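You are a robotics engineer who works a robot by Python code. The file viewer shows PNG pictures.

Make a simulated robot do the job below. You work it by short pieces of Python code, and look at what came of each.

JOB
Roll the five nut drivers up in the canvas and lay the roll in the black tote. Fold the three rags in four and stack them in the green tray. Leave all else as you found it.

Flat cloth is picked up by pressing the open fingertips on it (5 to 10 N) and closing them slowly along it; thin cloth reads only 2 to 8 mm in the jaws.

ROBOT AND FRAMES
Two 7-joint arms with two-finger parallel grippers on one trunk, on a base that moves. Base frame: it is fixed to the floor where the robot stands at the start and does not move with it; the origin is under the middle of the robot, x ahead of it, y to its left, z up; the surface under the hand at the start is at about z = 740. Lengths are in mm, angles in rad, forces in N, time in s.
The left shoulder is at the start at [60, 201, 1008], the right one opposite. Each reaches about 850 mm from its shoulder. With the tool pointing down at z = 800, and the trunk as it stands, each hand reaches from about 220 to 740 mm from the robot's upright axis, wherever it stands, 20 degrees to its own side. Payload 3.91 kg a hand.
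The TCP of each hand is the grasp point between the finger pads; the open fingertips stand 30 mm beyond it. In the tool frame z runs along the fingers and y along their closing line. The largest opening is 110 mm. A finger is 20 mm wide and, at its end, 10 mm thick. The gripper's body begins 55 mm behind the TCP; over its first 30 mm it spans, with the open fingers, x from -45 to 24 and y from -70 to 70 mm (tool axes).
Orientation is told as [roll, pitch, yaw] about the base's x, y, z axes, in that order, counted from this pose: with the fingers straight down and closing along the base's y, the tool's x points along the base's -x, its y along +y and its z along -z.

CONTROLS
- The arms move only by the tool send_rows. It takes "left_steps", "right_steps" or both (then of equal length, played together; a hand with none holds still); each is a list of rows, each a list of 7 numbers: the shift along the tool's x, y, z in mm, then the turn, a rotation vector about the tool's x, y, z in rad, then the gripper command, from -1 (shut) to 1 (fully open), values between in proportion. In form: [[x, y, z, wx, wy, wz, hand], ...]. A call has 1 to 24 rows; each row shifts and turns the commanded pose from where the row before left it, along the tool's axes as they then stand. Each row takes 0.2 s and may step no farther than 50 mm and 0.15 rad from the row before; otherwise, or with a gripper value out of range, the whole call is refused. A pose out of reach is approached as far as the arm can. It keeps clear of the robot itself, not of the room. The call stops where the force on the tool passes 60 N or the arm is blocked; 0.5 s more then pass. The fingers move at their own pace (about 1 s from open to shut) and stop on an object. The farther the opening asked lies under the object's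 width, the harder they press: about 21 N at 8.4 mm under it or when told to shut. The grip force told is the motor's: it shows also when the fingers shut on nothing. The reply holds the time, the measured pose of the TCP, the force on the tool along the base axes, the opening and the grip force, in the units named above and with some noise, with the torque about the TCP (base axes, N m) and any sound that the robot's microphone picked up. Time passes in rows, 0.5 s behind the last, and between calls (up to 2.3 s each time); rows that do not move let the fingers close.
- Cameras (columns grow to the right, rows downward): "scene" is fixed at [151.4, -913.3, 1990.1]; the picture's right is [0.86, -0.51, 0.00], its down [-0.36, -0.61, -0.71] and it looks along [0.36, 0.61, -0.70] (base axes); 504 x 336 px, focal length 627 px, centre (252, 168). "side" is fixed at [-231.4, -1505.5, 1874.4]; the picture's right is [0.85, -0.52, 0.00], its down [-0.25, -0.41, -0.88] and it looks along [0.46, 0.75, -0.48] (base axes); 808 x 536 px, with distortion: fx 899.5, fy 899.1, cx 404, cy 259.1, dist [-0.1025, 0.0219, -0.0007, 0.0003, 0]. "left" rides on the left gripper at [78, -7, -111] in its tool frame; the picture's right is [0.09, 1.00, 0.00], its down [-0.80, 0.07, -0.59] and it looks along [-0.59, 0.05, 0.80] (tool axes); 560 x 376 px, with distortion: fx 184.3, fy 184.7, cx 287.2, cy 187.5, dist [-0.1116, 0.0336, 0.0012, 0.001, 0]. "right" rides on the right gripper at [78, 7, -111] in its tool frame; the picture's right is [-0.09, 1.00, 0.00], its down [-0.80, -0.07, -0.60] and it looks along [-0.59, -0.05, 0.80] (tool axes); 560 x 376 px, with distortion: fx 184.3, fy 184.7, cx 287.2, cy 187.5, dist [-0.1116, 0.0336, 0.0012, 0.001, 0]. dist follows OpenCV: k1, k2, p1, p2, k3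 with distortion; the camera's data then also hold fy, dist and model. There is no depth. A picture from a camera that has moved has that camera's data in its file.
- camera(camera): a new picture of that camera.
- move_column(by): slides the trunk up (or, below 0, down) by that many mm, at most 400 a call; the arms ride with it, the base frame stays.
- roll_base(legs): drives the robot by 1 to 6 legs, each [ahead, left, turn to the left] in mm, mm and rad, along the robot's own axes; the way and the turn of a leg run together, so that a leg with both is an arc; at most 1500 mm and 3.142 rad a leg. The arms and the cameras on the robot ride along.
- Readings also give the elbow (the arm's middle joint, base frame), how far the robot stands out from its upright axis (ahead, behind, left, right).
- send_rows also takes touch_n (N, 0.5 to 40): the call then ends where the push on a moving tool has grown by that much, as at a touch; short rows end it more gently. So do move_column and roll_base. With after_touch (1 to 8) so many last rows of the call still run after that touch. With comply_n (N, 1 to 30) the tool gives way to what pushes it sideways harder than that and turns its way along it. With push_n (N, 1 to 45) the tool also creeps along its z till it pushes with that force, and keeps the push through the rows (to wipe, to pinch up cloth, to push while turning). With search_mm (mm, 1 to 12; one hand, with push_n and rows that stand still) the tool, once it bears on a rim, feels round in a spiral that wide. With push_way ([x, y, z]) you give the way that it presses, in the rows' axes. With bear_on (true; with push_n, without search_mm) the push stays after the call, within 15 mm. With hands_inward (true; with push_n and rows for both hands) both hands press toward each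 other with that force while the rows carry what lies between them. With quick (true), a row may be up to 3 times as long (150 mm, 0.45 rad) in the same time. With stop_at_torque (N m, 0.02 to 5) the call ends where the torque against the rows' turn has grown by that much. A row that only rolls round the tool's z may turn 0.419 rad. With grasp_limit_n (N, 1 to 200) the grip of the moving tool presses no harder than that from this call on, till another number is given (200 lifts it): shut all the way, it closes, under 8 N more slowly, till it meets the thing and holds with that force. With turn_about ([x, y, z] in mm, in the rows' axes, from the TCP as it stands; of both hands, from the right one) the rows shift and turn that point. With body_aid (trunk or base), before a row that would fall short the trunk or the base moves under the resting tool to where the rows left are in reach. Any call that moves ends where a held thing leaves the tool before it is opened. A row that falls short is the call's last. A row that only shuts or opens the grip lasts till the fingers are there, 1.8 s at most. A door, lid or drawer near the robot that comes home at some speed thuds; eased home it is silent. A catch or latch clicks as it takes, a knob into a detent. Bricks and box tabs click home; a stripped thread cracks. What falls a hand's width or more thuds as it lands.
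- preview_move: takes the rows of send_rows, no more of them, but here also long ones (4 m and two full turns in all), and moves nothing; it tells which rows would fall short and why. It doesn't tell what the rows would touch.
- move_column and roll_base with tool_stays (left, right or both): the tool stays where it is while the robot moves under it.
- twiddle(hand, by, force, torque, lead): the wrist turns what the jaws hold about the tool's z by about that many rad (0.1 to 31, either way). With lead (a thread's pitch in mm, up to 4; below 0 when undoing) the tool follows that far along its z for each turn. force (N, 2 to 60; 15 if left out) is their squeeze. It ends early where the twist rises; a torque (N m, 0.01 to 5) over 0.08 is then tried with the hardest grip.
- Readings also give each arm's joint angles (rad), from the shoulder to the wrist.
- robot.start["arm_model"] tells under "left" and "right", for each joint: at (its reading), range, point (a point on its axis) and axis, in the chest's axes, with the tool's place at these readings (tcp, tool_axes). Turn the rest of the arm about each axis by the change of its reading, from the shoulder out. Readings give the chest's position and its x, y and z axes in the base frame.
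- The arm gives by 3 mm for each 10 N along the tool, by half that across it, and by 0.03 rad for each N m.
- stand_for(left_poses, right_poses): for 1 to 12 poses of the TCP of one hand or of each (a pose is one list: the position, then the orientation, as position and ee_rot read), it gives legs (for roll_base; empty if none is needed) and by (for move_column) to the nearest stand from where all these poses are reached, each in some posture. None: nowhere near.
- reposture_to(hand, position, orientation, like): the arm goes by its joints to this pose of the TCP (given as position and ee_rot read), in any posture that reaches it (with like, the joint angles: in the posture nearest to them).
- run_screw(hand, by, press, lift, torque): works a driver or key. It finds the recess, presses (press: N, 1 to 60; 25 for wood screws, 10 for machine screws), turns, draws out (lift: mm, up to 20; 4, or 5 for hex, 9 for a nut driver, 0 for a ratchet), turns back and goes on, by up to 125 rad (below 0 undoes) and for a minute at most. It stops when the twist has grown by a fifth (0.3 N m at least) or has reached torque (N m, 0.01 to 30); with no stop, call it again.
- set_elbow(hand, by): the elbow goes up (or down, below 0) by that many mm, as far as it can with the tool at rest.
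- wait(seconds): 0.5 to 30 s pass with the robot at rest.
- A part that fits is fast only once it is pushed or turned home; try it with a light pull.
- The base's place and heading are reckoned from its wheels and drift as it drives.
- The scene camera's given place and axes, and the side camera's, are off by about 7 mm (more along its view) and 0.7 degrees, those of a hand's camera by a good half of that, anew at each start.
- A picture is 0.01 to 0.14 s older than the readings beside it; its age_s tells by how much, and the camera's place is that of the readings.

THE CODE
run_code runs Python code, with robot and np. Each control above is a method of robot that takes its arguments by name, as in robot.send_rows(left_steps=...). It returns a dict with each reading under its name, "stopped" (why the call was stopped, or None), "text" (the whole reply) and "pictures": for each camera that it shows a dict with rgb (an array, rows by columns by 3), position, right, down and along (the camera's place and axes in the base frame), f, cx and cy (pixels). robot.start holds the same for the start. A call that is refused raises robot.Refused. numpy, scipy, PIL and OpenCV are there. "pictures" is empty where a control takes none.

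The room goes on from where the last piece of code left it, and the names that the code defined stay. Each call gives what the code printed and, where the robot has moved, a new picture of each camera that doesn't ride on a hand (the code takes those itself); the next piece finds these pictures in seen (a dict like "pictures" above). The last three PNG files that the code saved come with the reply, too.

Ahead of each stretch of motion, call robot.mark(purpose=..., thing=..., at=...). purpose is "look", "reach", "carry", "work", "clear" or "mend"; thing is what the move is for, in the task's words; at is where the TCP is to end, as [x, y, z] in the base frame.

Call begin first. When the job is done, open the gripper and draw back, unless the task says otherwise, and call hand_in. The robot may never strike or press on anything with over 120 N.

Request:
begin()

```text
The code runs in /workdir/runs/start0.
t: 0.0
left_position: [501.8, 229.9, 911.1]
left_ee_rot: [0.0, 0.002, 0.0]
left_force: [0.0, 0.0, 0.0]
left_ft_torque: [0.0, 0.0, 0.0]
left_width: 110.0
left_finger_force: 0.1
left_joint angles: [-0.072, 0.564, -0.066, 1.597, -0.372, 1.019, 0.216]
left_elbow: [240.0, 287.0, 1281.0]
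right_position: [417.7, -155.2, 909.9]
right_ee_rot: [-0.003, 0.002, 0.002]
right_force: [0.0, 0.0, 0.0]
right_ft_torque: [0.0, 0.0, 0.0]
right_width: 110.0
right_finger_force: 0.0
right_joint angles: [-0.34, 0.443, -0.145, 1.915, -0.367, 0.894, 0.45]
right_elbow: [197.0, -261.0, 1311.0]
trunk travel left (down, up): [-452.0, 138.0]
robot x, y, heading: [-0.2, 4.2, 0.001]
stands out: [550.0, 290.0, 350.0, 320.0]
chest position: [2.0, 0.2, 1007.7]
chest axes: [[1.0, 0.0, -0.002], [0.0, 1.0, -0.0002], [0.002, 0.0002, 1.0]]
at 0 s; pictures: scene, side
```

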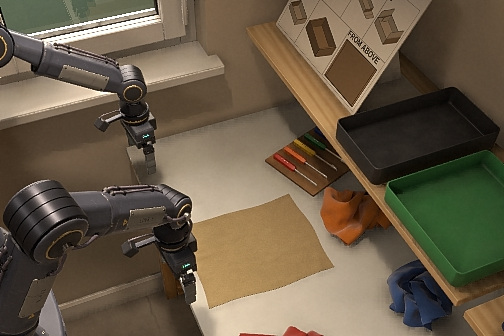

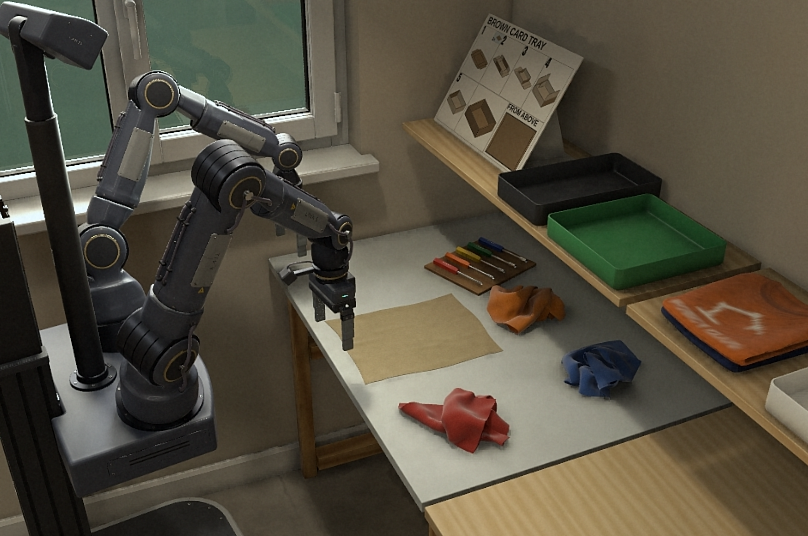

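```python
from PIL import Image
import cv2, json
print(robot.start.keys())
print(robot.start['arm_model'])
P={}
for c in ['scene','side','left','right']:
    r=robot.camera(camera=c)
    P[c]=r['pictures'][c]
    print(c,{k:v for k,v in P[c].items() if k!='rgb'})
def save(p,name,s=2,box=None):
    im=Image.fromarray(p['rgb'] if isinstance(p,dict) else p)
    if box: im=im.crop(box)
    im=im.resize((int(im.width*s),int(im.height*s)),Image.LANCZOS); im.save(name)
save(P['side'],'side.png',3,(260,100,808,536))
save(P['left'],'left.png',2.5)
save(P['right'],'right.png',2.5)
```

```text
dict_keys(['stopped', 'text', 't', 'left_position', 'left_ee_rot', 'left_force', 'left_ft_torque', 'left_width', 'left_finger_force', 'left_joint angles', 'left_elbow', 'right_position', 'right_ee_rot', 'right_force', 'right_ft_torque', 'right_width', 'right_finger_force', 'right_joint angles', 'right_elbow', 'trunk travel left (down, up)', 'robot x, y, heading', 'stands out', 'chest position', 'chest axes', 'pictures', 'arm_model'])
{'left': {'at': [-0.07191, 0.56426, -0.0665, 1.5961, -0.37158, 1.01927, 0.21694], 'range': [[-2.25147, 2.25147], [-1.46608, 2.05949], [-2.56563, 2.56563], [0.03491, 2.6529], [-2.86234, 2.86234], [-2.00713, 2.00713], [-3.00197, 3.00197]], 'point': [[58.3, 146.1, -150.8], [58.0, 201.2, 0.4], [111.9, 226.9, 82.3], [237.7, 286.9, 273.5], [320.9, 268.6, 221.4], [497.6, 229.5, 110.7], [497.8, 229.6, 40.7]], 'axis': [[-0.0019, 0.3427, 0.9394], [0.0726, 0.937, -0.3417], [-0.5317, -0.2535, -0.8081], [0.0163, 0.9509, -0.309], [-0.833, 0.1839, 0.5218], [0.216, 0.9764, 0.0008], [-0.0027, -0.0002, 1.0]], 'slides': [False, False, False, False, False, False, False], 'tcp': [498.2, 229.6, -94.3], 'tool_axes': [[-1.0, 0.0008, -0.0027], [0.0008, 1.0, 0.0002], [0.0027, 0.0002, -1.0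]]}, 'right': {'at': [-0.34016, 0.44349, -0.14556, 1.91532, -0.36582, 0.89396, 0.45117], 'range': [[-2.25147, 2.25147], [-1.46608, 2.05949], [-2.56563, 2.56563], [0.03491, 2.6529], [-2.86234, 2.86234], [-2.00713, 2.00713], [-3.00197, 3.00197]], 'point': [[58.3, -146.4, -150.9], [58.0, -201.6, 0.3], [98.8, -219.4, 91.4], [194.1, -260.9, 303.9], [264.3, -227.0, 241.5], [413.5, -155.0, 108.9], [413.7, -155.2, 38.9]], 'axis': [[0.0019, 0.3431, -0.9393], [-0.3344, 0.8855, 0.3227], [0.4028, -0.1754, 0.8984], [-0.2073, 0.9385, 0.2761], [0.7031, 0.3392, -0.625], [-0.4369, 0.8995, -0.0033], [0.0029, -0.0023, -1.0]], 'slides': [False, False, False, False, False, False, False], 'tcp': [414.1, -155.5, -96.1], 'tool_axes': [[-1.0, -0.001, -0.0029], [-0.001, 1.0, -0.0023], [0.0029, -0.0023, -1.0]]}}
scene {'position': array([ 151.4, -913.3, 1990.1]), 'right': array([ 0.8631, -0.5051,  0.    ]), 'down': array([-0.3555, -0.6074, -0.7104]), 'along': array([ 0.3588,  0.6131, -0.7038]), 'f': 627.0, 'cx': 252.0, 'cy': 168.0, 'age_s': 0.084}
side {'position': array([ -231.4, -1505.5,  1874.4]), 'right': array([ 0.8531, -0.5218,  0.    ]), 'down': array([-0.251 , -0.4104, -0.8767]), 'along': array([ 0.4574,  0.7478, -0.4811]), 'f': 899.5, 'cx': 404.0, 'cy': 259.1, 'fy': 899.1, 'dist': array([-0.1025,  0.0219, -0.0007,  0.0003,  0.    ]), 'model': 'radial', 'age_s': 0.066}
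left {'position': array([ 423.8,  222.6, 1023.3]), 'right': array([-8.600e-02,  9.963e-01,  5.000e-04]), 'down': array([0.8023, 0.069 , 0.593 ]), 'along': array([ 0.5907,  0.0514, -0.8053]), 'f': 184.3, 'cx': 287.2, 'cy': 187.5, 'fy': 184.7, 'dist': array([-0.1116,  0.0336,  0.0012,  0.001 ,  0.    ]), 'model': 'radial', 'age_s': 0.02}
right {'position': array([ 340.3, -147.5, 1022. ]), 'right': array([ 0.088 ,  0.9961, -0.0022]), 'down': array([ 0.8019, -0.0695,  0.5936]), 'along': array([ 0.5911, -0.0539, -0.8048]), 'f': 184.3, 'cx': 287.2, 'cy': 187.5, 'fy': 184.7, 'dist': array([-0.1116,  0.0336,  0.0012,  0.001 ,  0.    ]), 'model': 'radial', 'age_s': 0.023}
at 0 s; pictures: side.png, left.png, right.png
```

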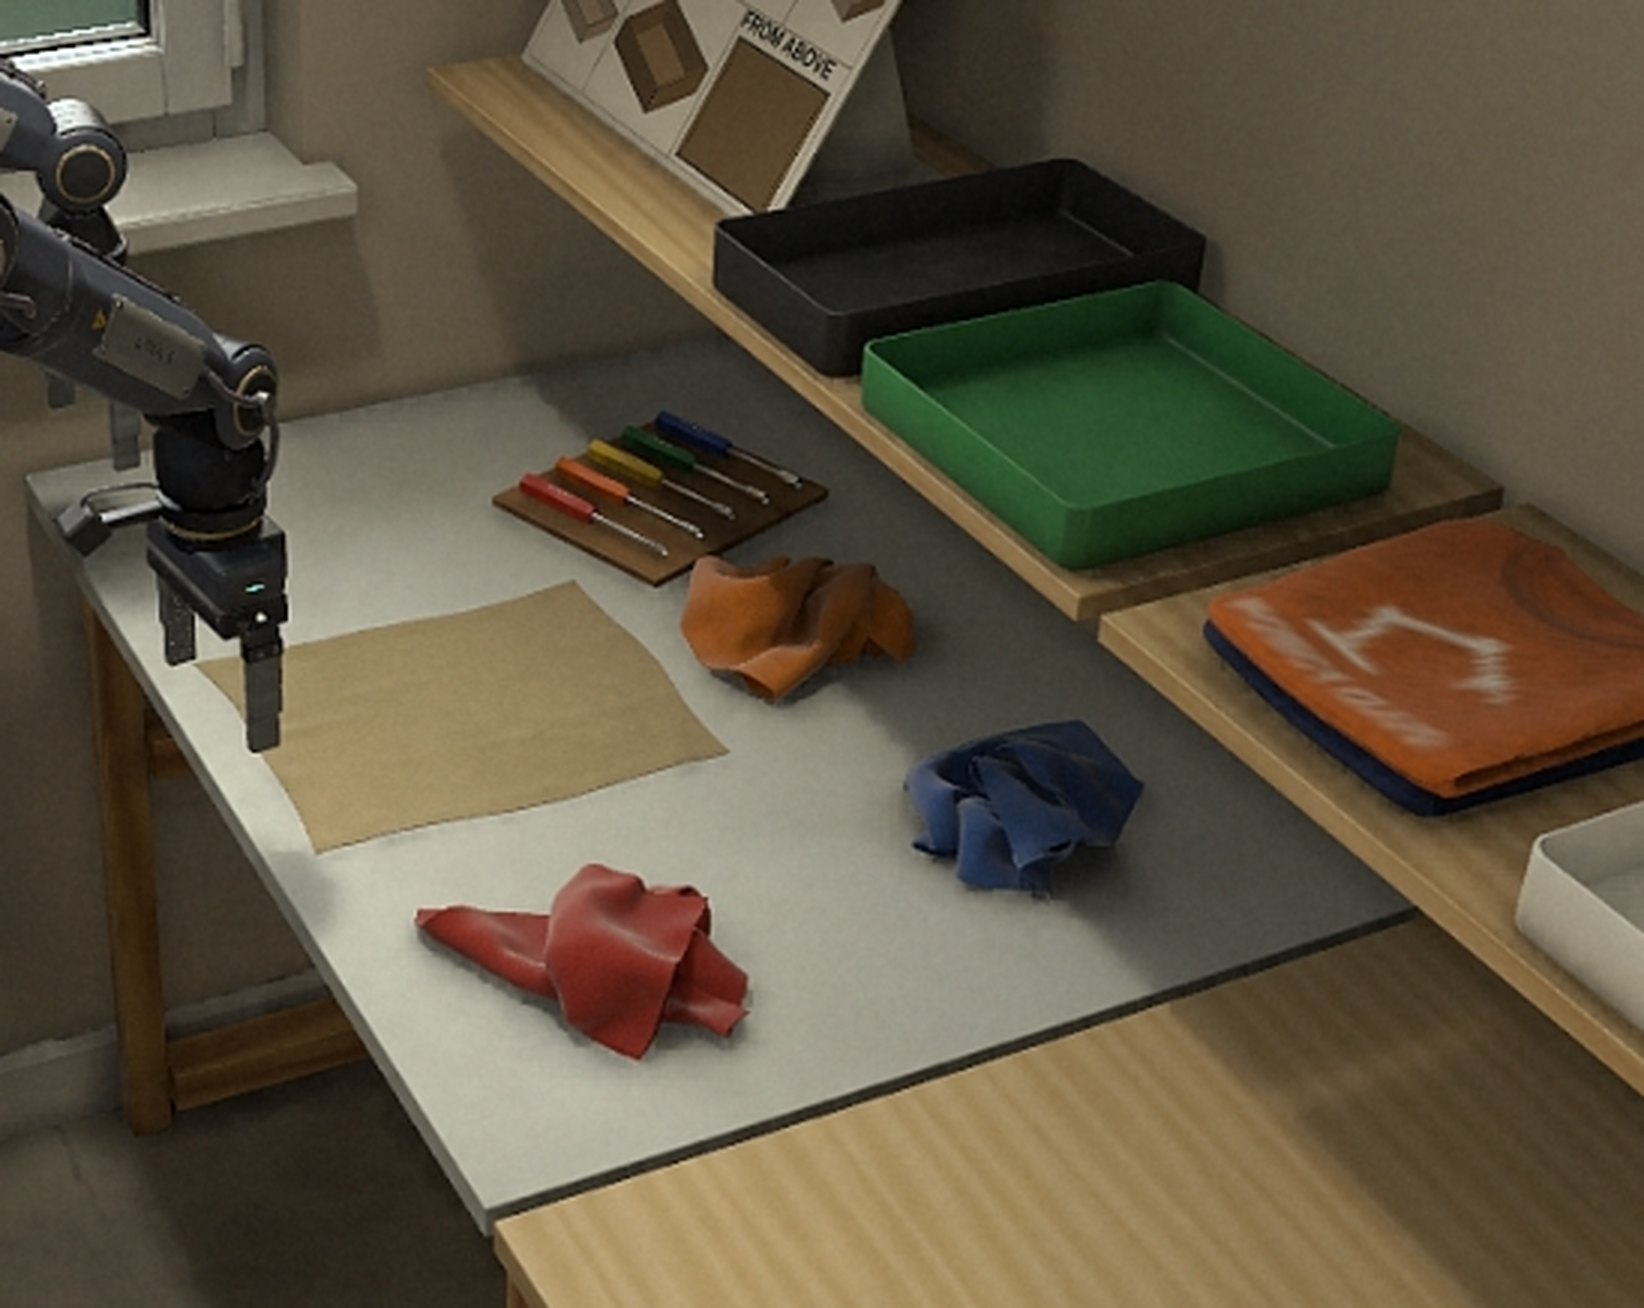

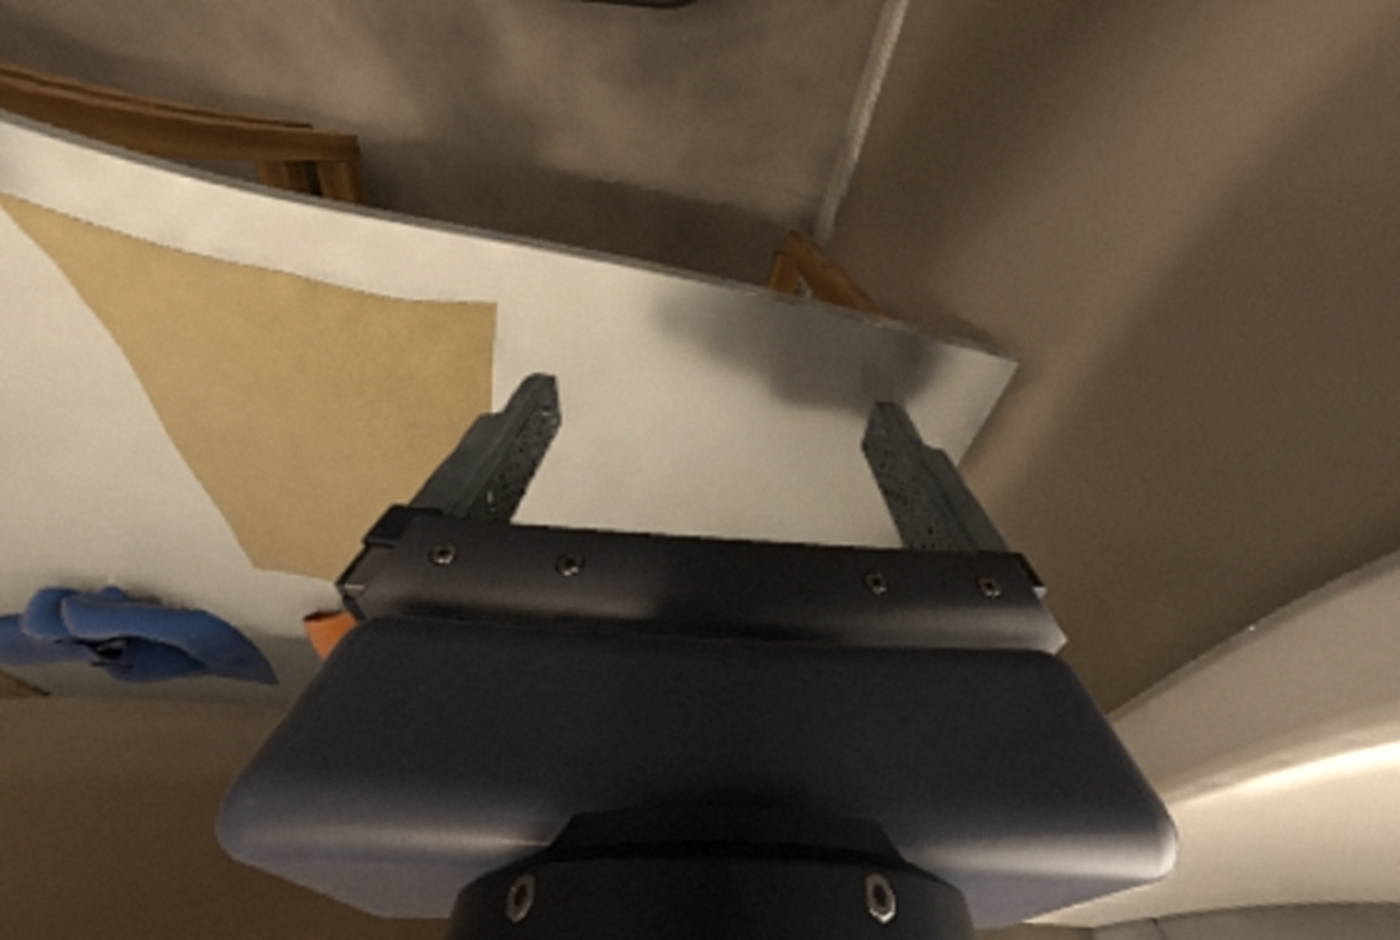

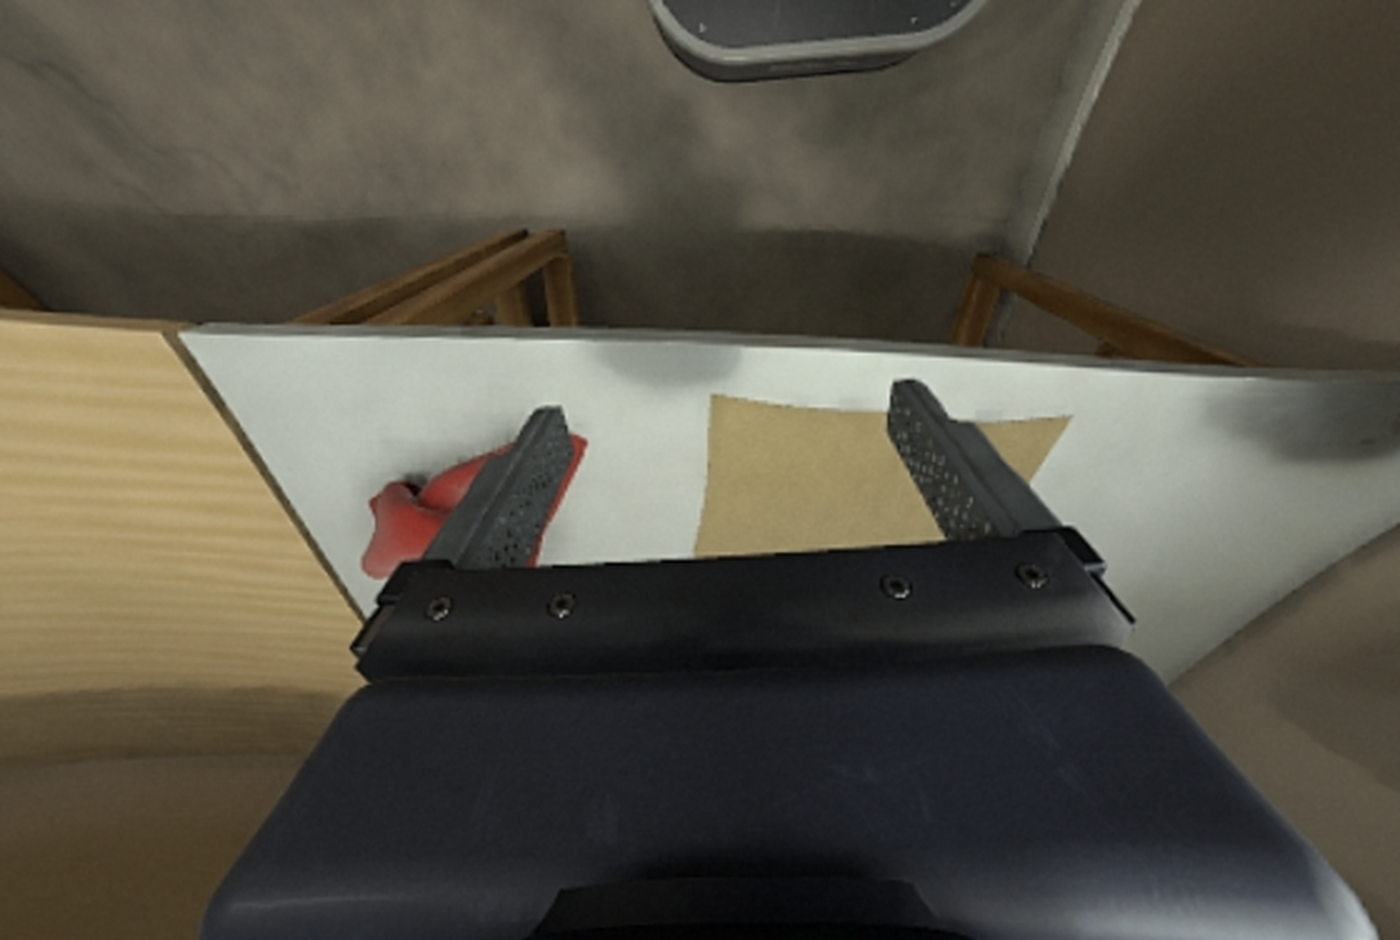

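```python
from scipy.spatial.transform import Rotation as Rot
from PIL import ImageDraw
def KD(p):
    K=np.array([[p['f'],0,p['cx']],[0,p.get('fy',p['f']),p['cy']],[0,0,1.]])
    D=np.array(p.get('dist',np.zeros(5)),float)
    return K,D
def RC(p): return np.array([p['right'],p['down'],p['along']],float)
def proj(p,X):
    X=np.atleast_2d(np.array(X,float)); K,D=KD(p)
    c=(X-p['position'])@RC(p).T
    z=np.maximum(c[:,2],1e-3)
    x=c[:,0]/z;y=c[:,1]/z;r2=x*x+y*y
    k=1+D[0]*r2+D[1]*r2*r2+D[4]*r2**3
    xd=x*k+2*D[2]*x*y+D[3]*(r2+2*x*x); yd=y*k+D[2]*(r2+2*y*y)+2*D[3]*x*y
    out=np.c_[K[0,0]*xd+K[0,2],K[1,1]*yd+K[1,2]]
    out[(c[:,2]<1)|(r2>6)]=-1e4
    return out
def ray(p,uv):
    K,D=KD(p)
    n=cv2.undistortPointsIter(np.array(uv,float).reshape(-1,1,2),K,D,None,None,(3,100,1e-9)).reshape(-1,2)
    d=np.c_[n,np.ones(len(n))]@RC(p)
    return d/np.linalg.norm(d,axis=1)[:,None]
def onz(p,uv,z=740):
    d=ray(p,uv); t=(z-p['position'][2])/d[:,2]
    return p['position']+d*t[:,None]
def tri(*obs):
    A=np.zeros((3,3));b=np.zeros(3);L=[]
    for p,uv in obs:
        d=ray(p,uv)[0];M=np.eye(3)-np.outer(d,d);A+=M;b+=M@p['position'];L.append((M,p['position']))
    X=np.linalg.solve(A,b)
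    return X.round(1),[round(float(np.linalg.norm(M@(X-o))),1) for M,o in L]
def top(p,name=None,xr=(350,1150),yr=(-700,450),z=740,s=1.2,grid=50,gain=1.0):
    # picture: up = +x, left = +y
    H=int((xr[1]-xr[0])*s);W=int((yr[1]-yr[0])*s)
    v,u=np.mgrid[0:H,0:W]
    X=np.c_[xr[1]-v.ravel()/s,yr[1]-u.ravel()/s,np.full(H*W,z)]
    uv=proj(p,X).astype(np.float32)
    im=cv2.remap(p['rgb'],uv[:,0].reshape(H,W),uv[:,1].reshape(H,W),cv2.INTER_CUBIC)
    if gain!=1: im=(255*(im/255.)**(1/gain)).astype(np.uint8)
    if name:
        I=Image.fromarray(im).convert('RGB');d=ImageDraw.Draw(I,'RGBA')
        if grid:
            for x in range(int(np.ceil(xr[0]/grid)*grid),int(xr[1])+1,grid):
                d.line([(0,(xr[1]-x)*s),(W,(xr[1]-x)*s)],fill=(0,255,255,70 if x%100==0 else 35));d.text((2,(xr[1]-x)*s),str(x),fill=(255,255,0,255))
            for y in range(int(np.ceil(yr[0]/grid)*grid),int(yr[1])+1,grid):
                d.line([((yr[1]-y)*s,0),((yr[1]-y)*s,H)],fill=(0,255,255,70 if y%100==0 else 35));d.text(((yr[1]-y)*s+2,2),str(y),fill=(255,255,0,255))
        I.save(name)
    return im
def avg(c,n=6):
    ps=[robot.camera(camera=c)['pictures'][c] for i in range(n)]
    p=dict(ps[-1]);p['rgb']=np.mean([q['rgb'].astype(float) for q in ps],0).round().astype(np.uint8);return p
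for c in P: P[c]=avg(c)
top(P['side'],'a.png',xr=(330,1250),gain=1.3);top(P['scene'],'b.png',xr=(330,1250),gain=1.3);save(P['scene'],'c.png',3)
```

```text
at 0 s; pictures: a.png, b.png, c.png
```

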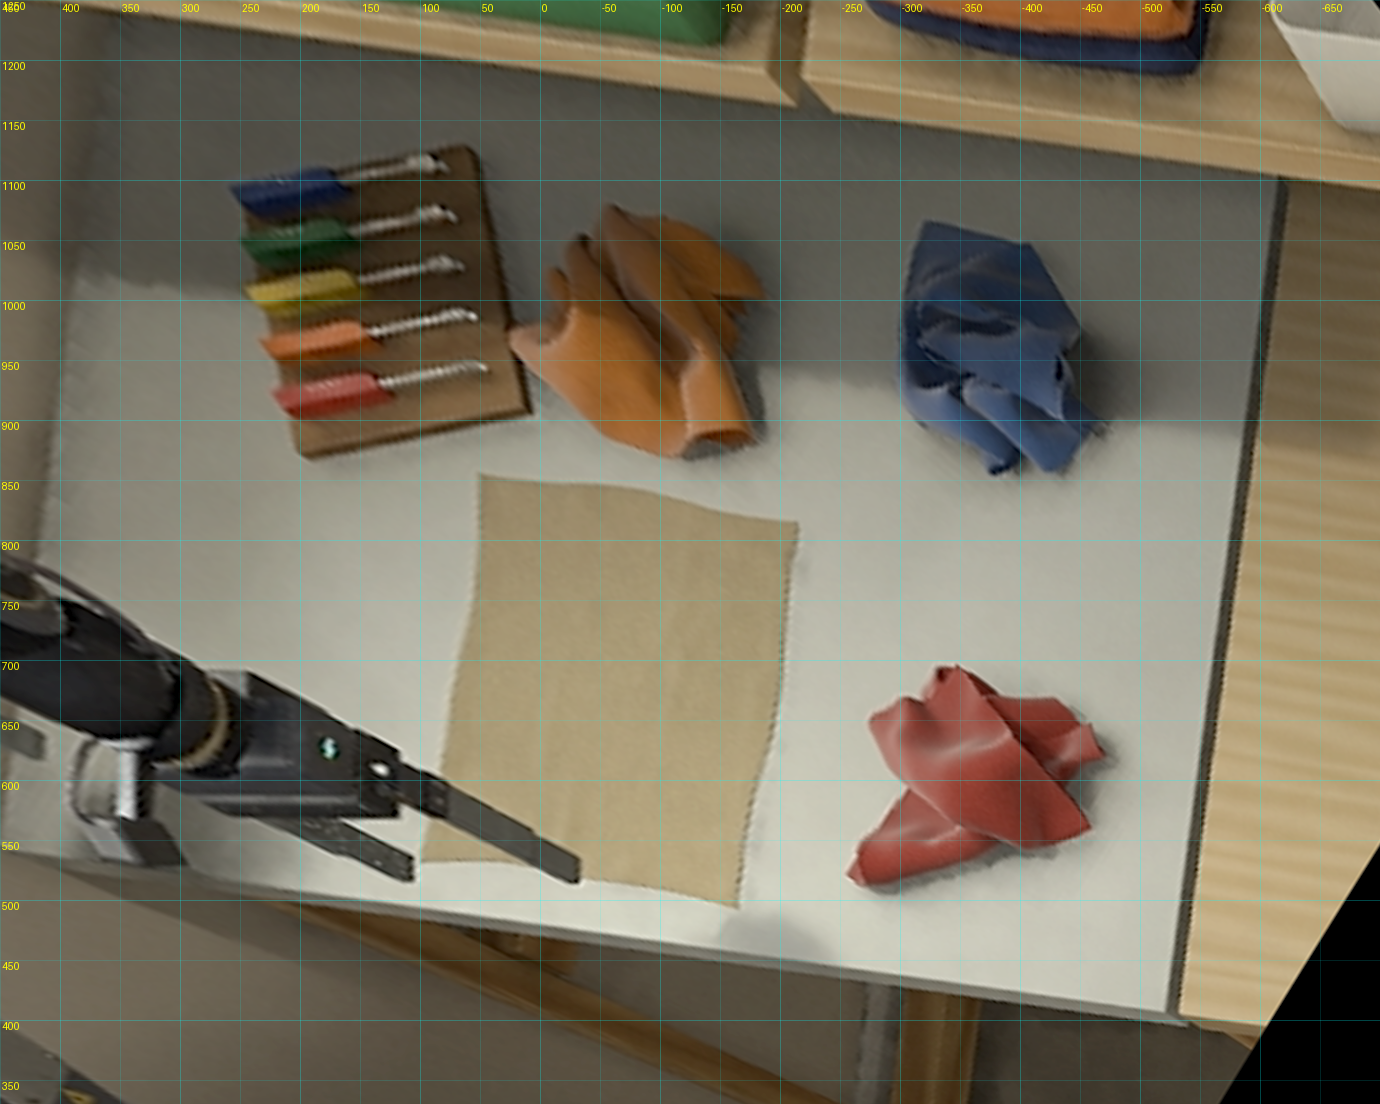

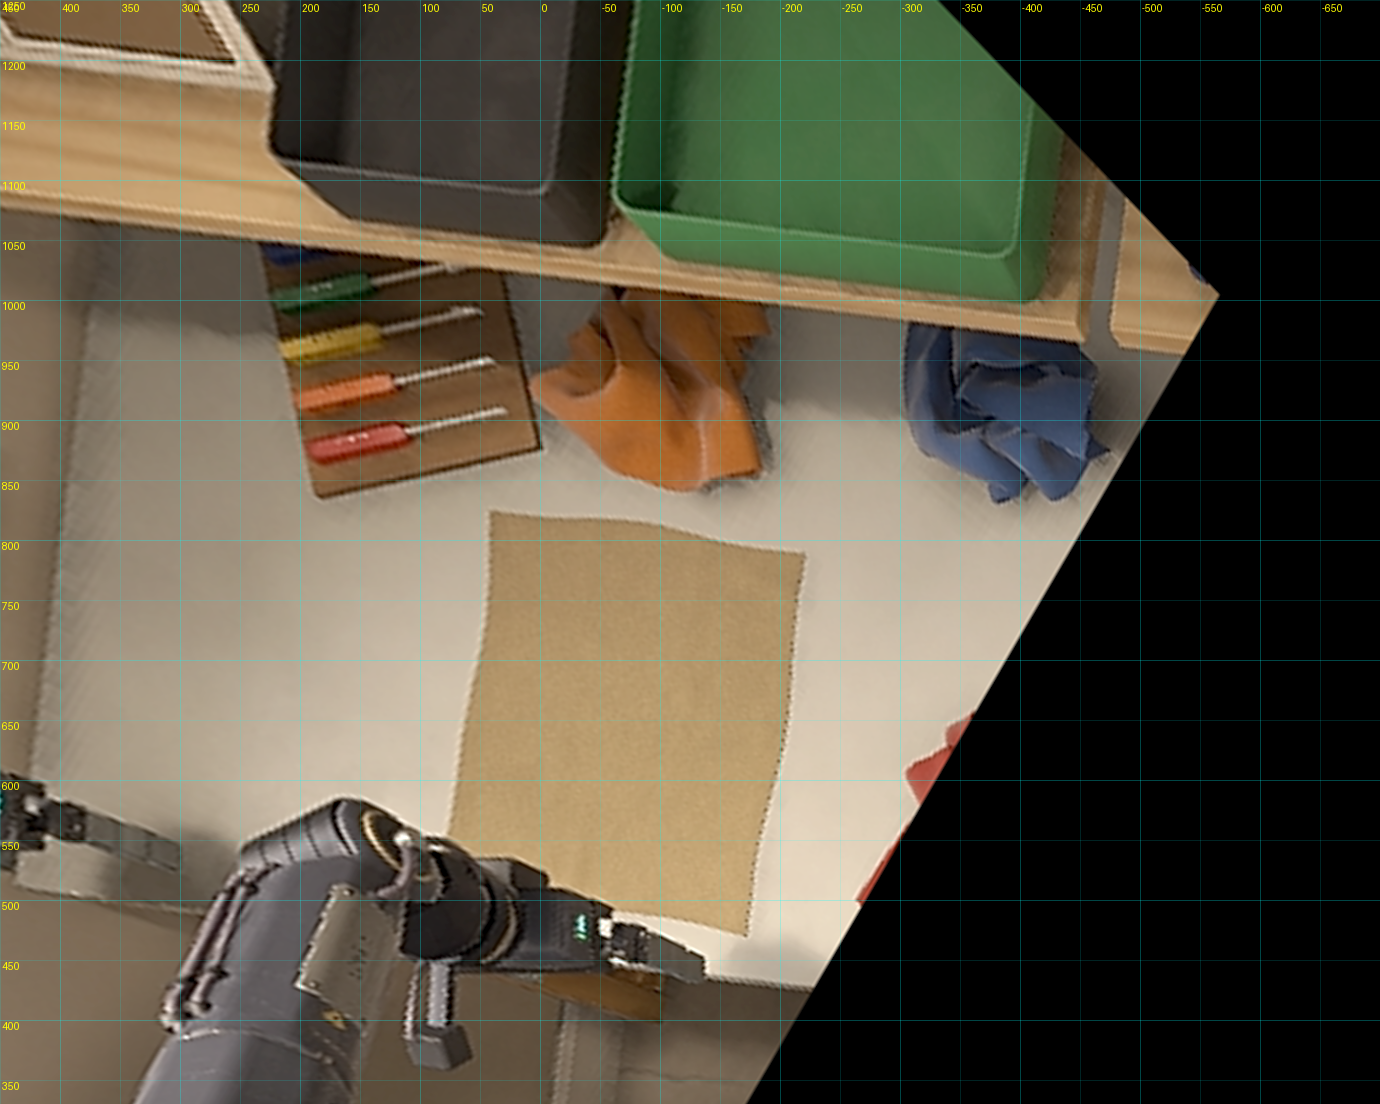

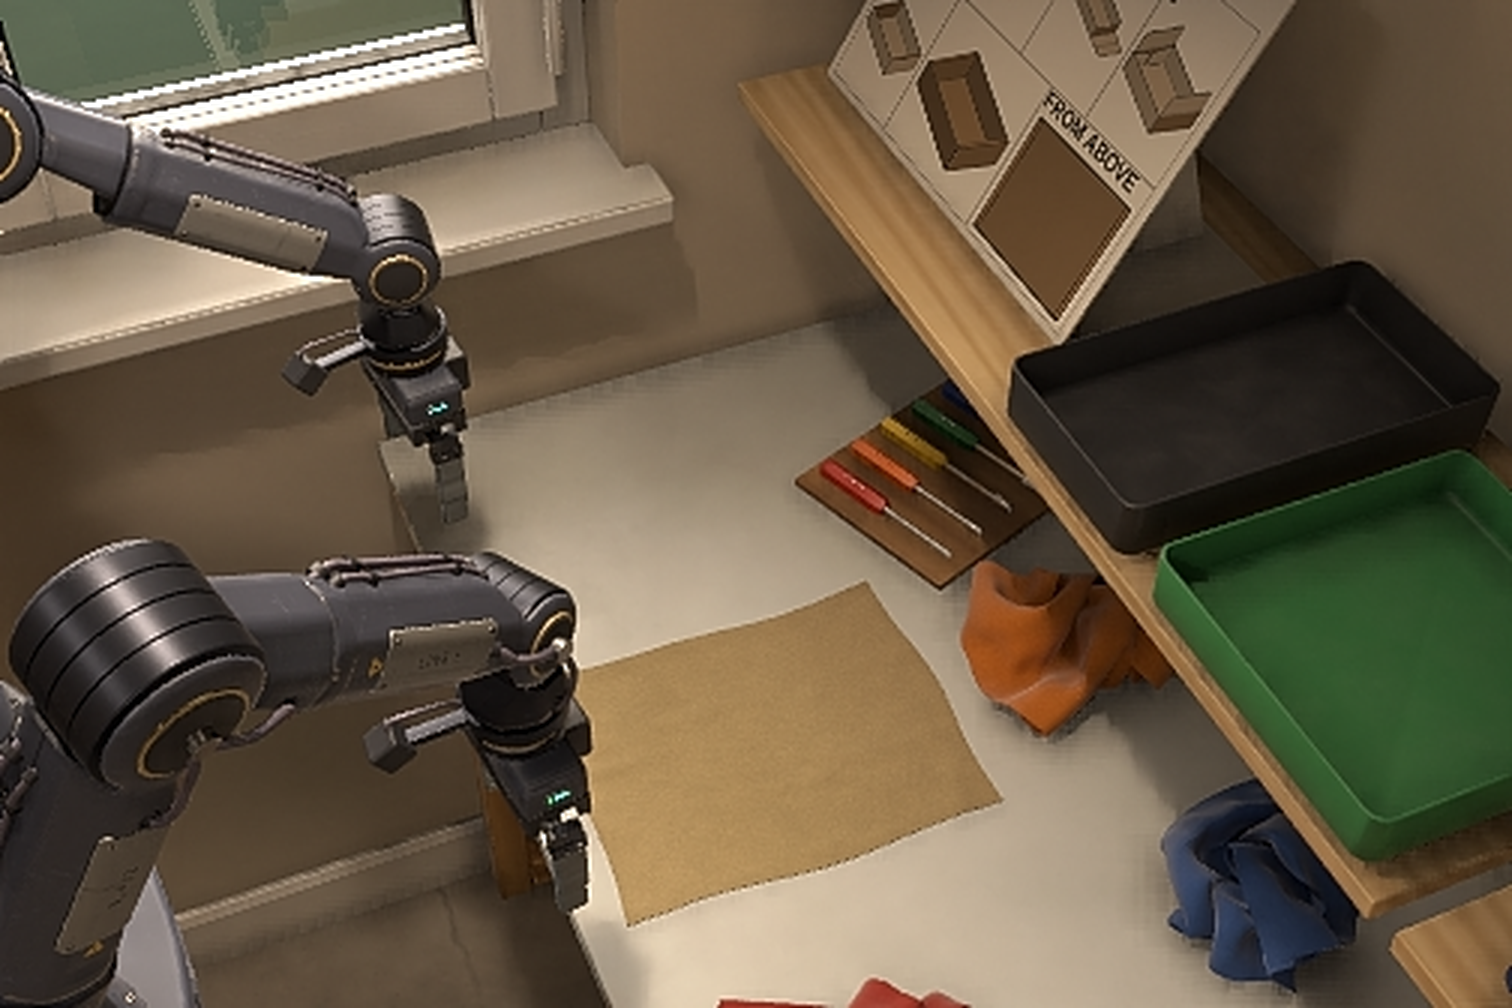

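```python
top(P['left'],'a.png',xr=(330,1250),gain=1.1);top(P['right'],'b.png',xr=(330,1250),gain=1.1)
def zoom(p,box,name,s=6,step=10,gain=1.0):
    a=p['rgb'][box[1]:box[3],box[0]:box[2]]
    a=(255*(a/255.)**(1/gain)).astype(np.uint8)
    I=Image.fromarray(a).resize((a.shape[1]*s,a.shape[0]*s),Image.BICUBIC);d=ImageDraw.Draw(I,'RGBA')
    if step:
      for u in range((box[0]//step+1)*step,box[2],step):
        x=(u-box[0]+.5)*s;d.line([(x,0),(x,I.height)],fill=(0,255,255,40));d.text((x+2,2),str(u),fill=(255,255,0,255))
      for v in range((box[1]//step+1)*step,box[3],step):
        y=(v-box[1]+.5)*s;d.line([(0,y),(I.width,y)],fill=(0,255,255,40));d.text((2,y+2),str(v),fill=(255,255,0,255))
    I.save(name);return I
zoom(P['side'],(255,200,575,420),'c.png',5,gain=1.3)
```

```text
at 0 s; pictures: a.png, b.png, c.png
```

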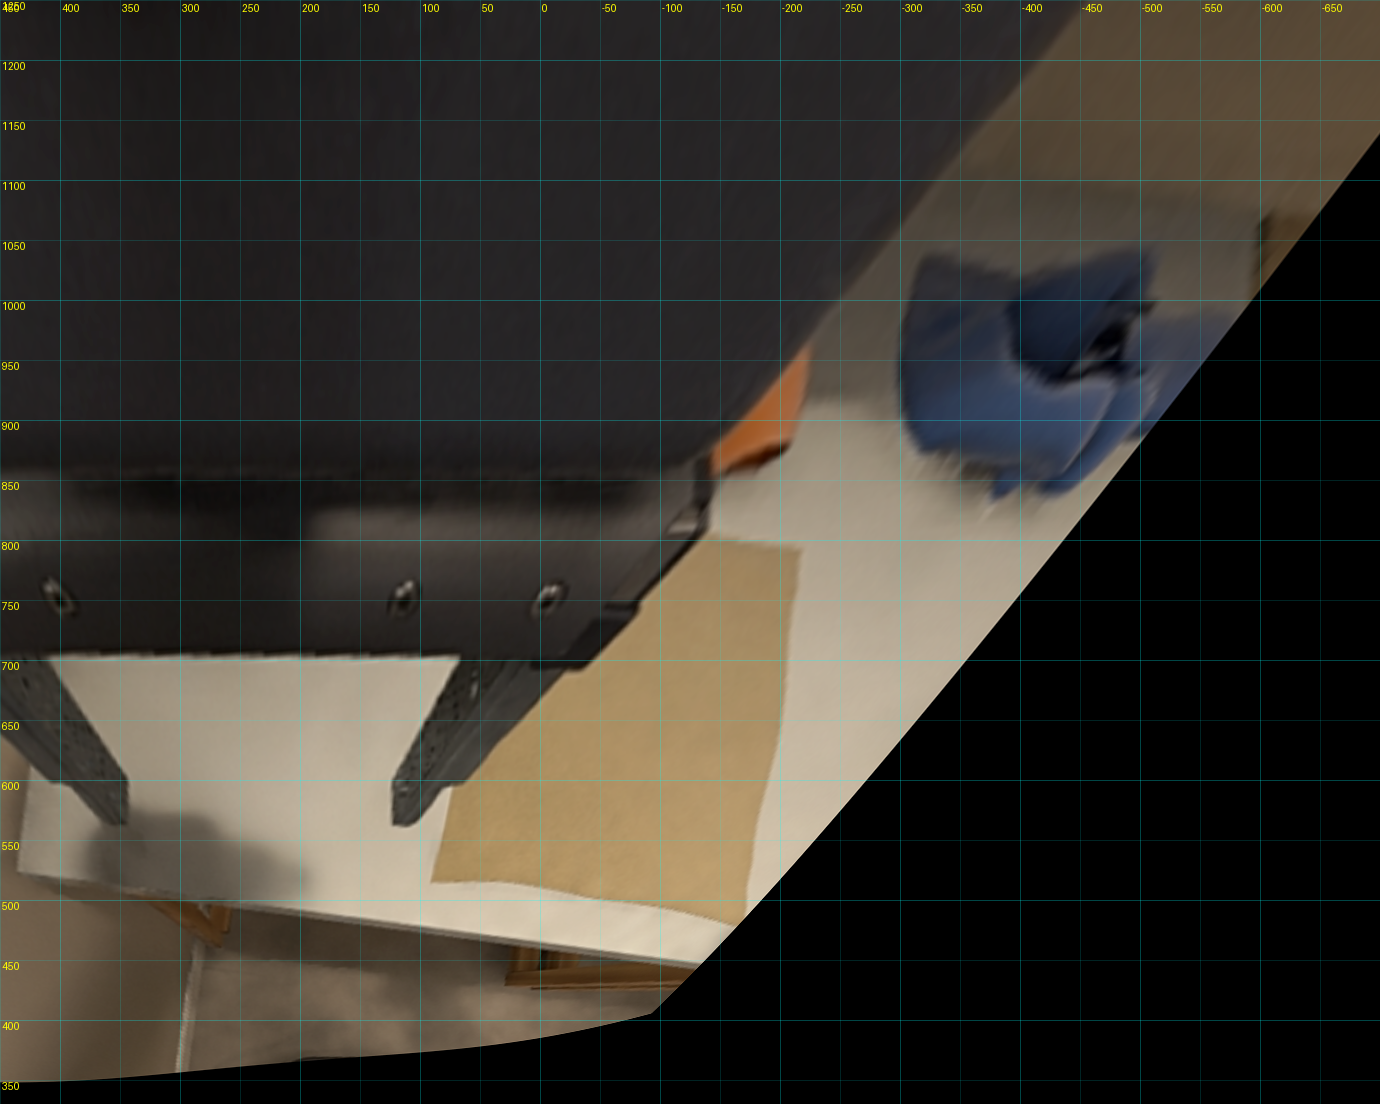

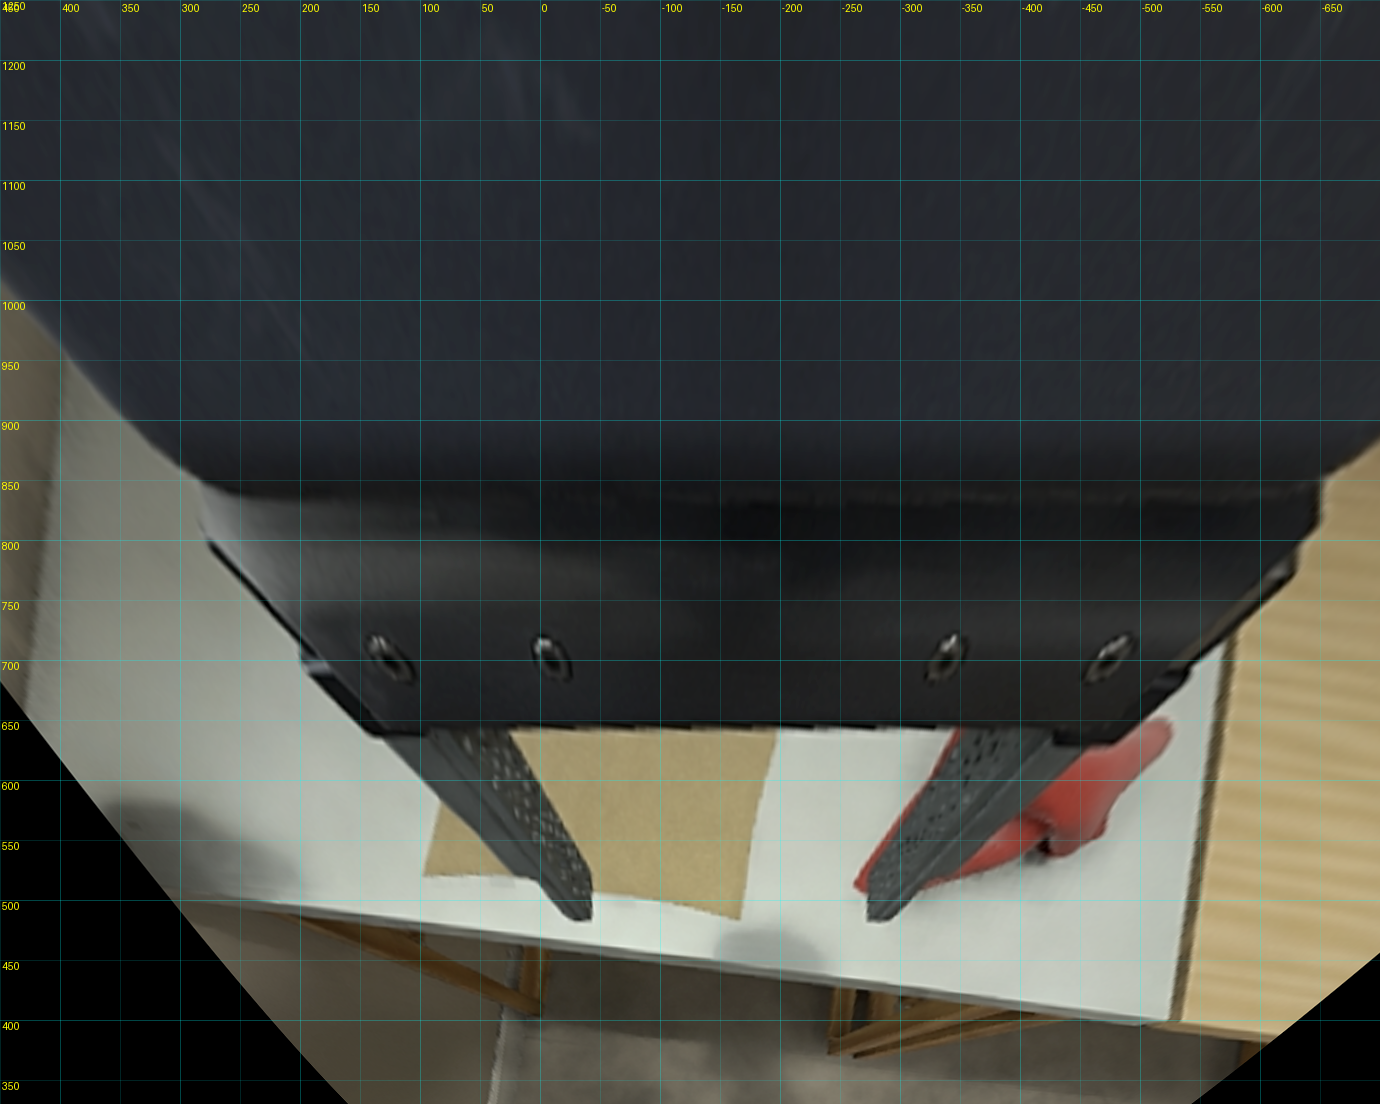

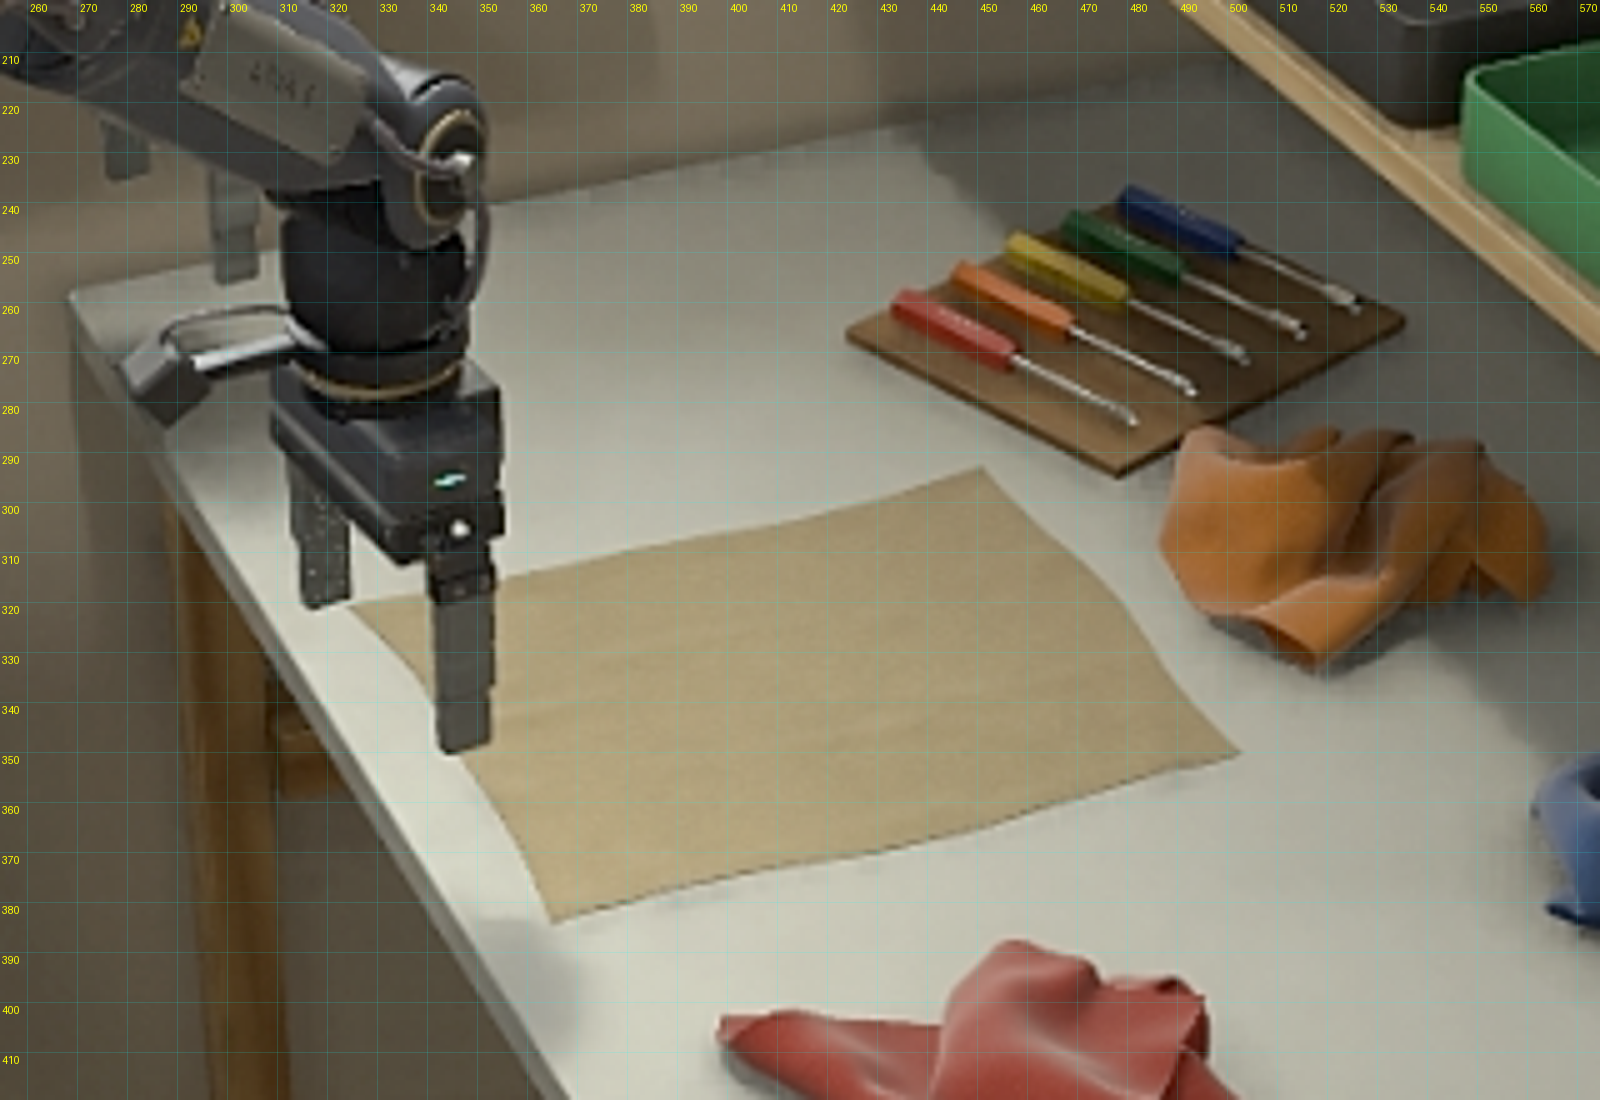

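```python
zoom(P['side'],(480,130,780,330),'a.png',5,gain=1.5)
zoom(P['scene'],(235,10,504,336),'b.png',5,gain=1.5)
zoom(P['scene'],(100,130,340,336),'c.png',6,gain=1.3)
```

```text
at 0 s; pictures: a.png, b.png, c.png
```

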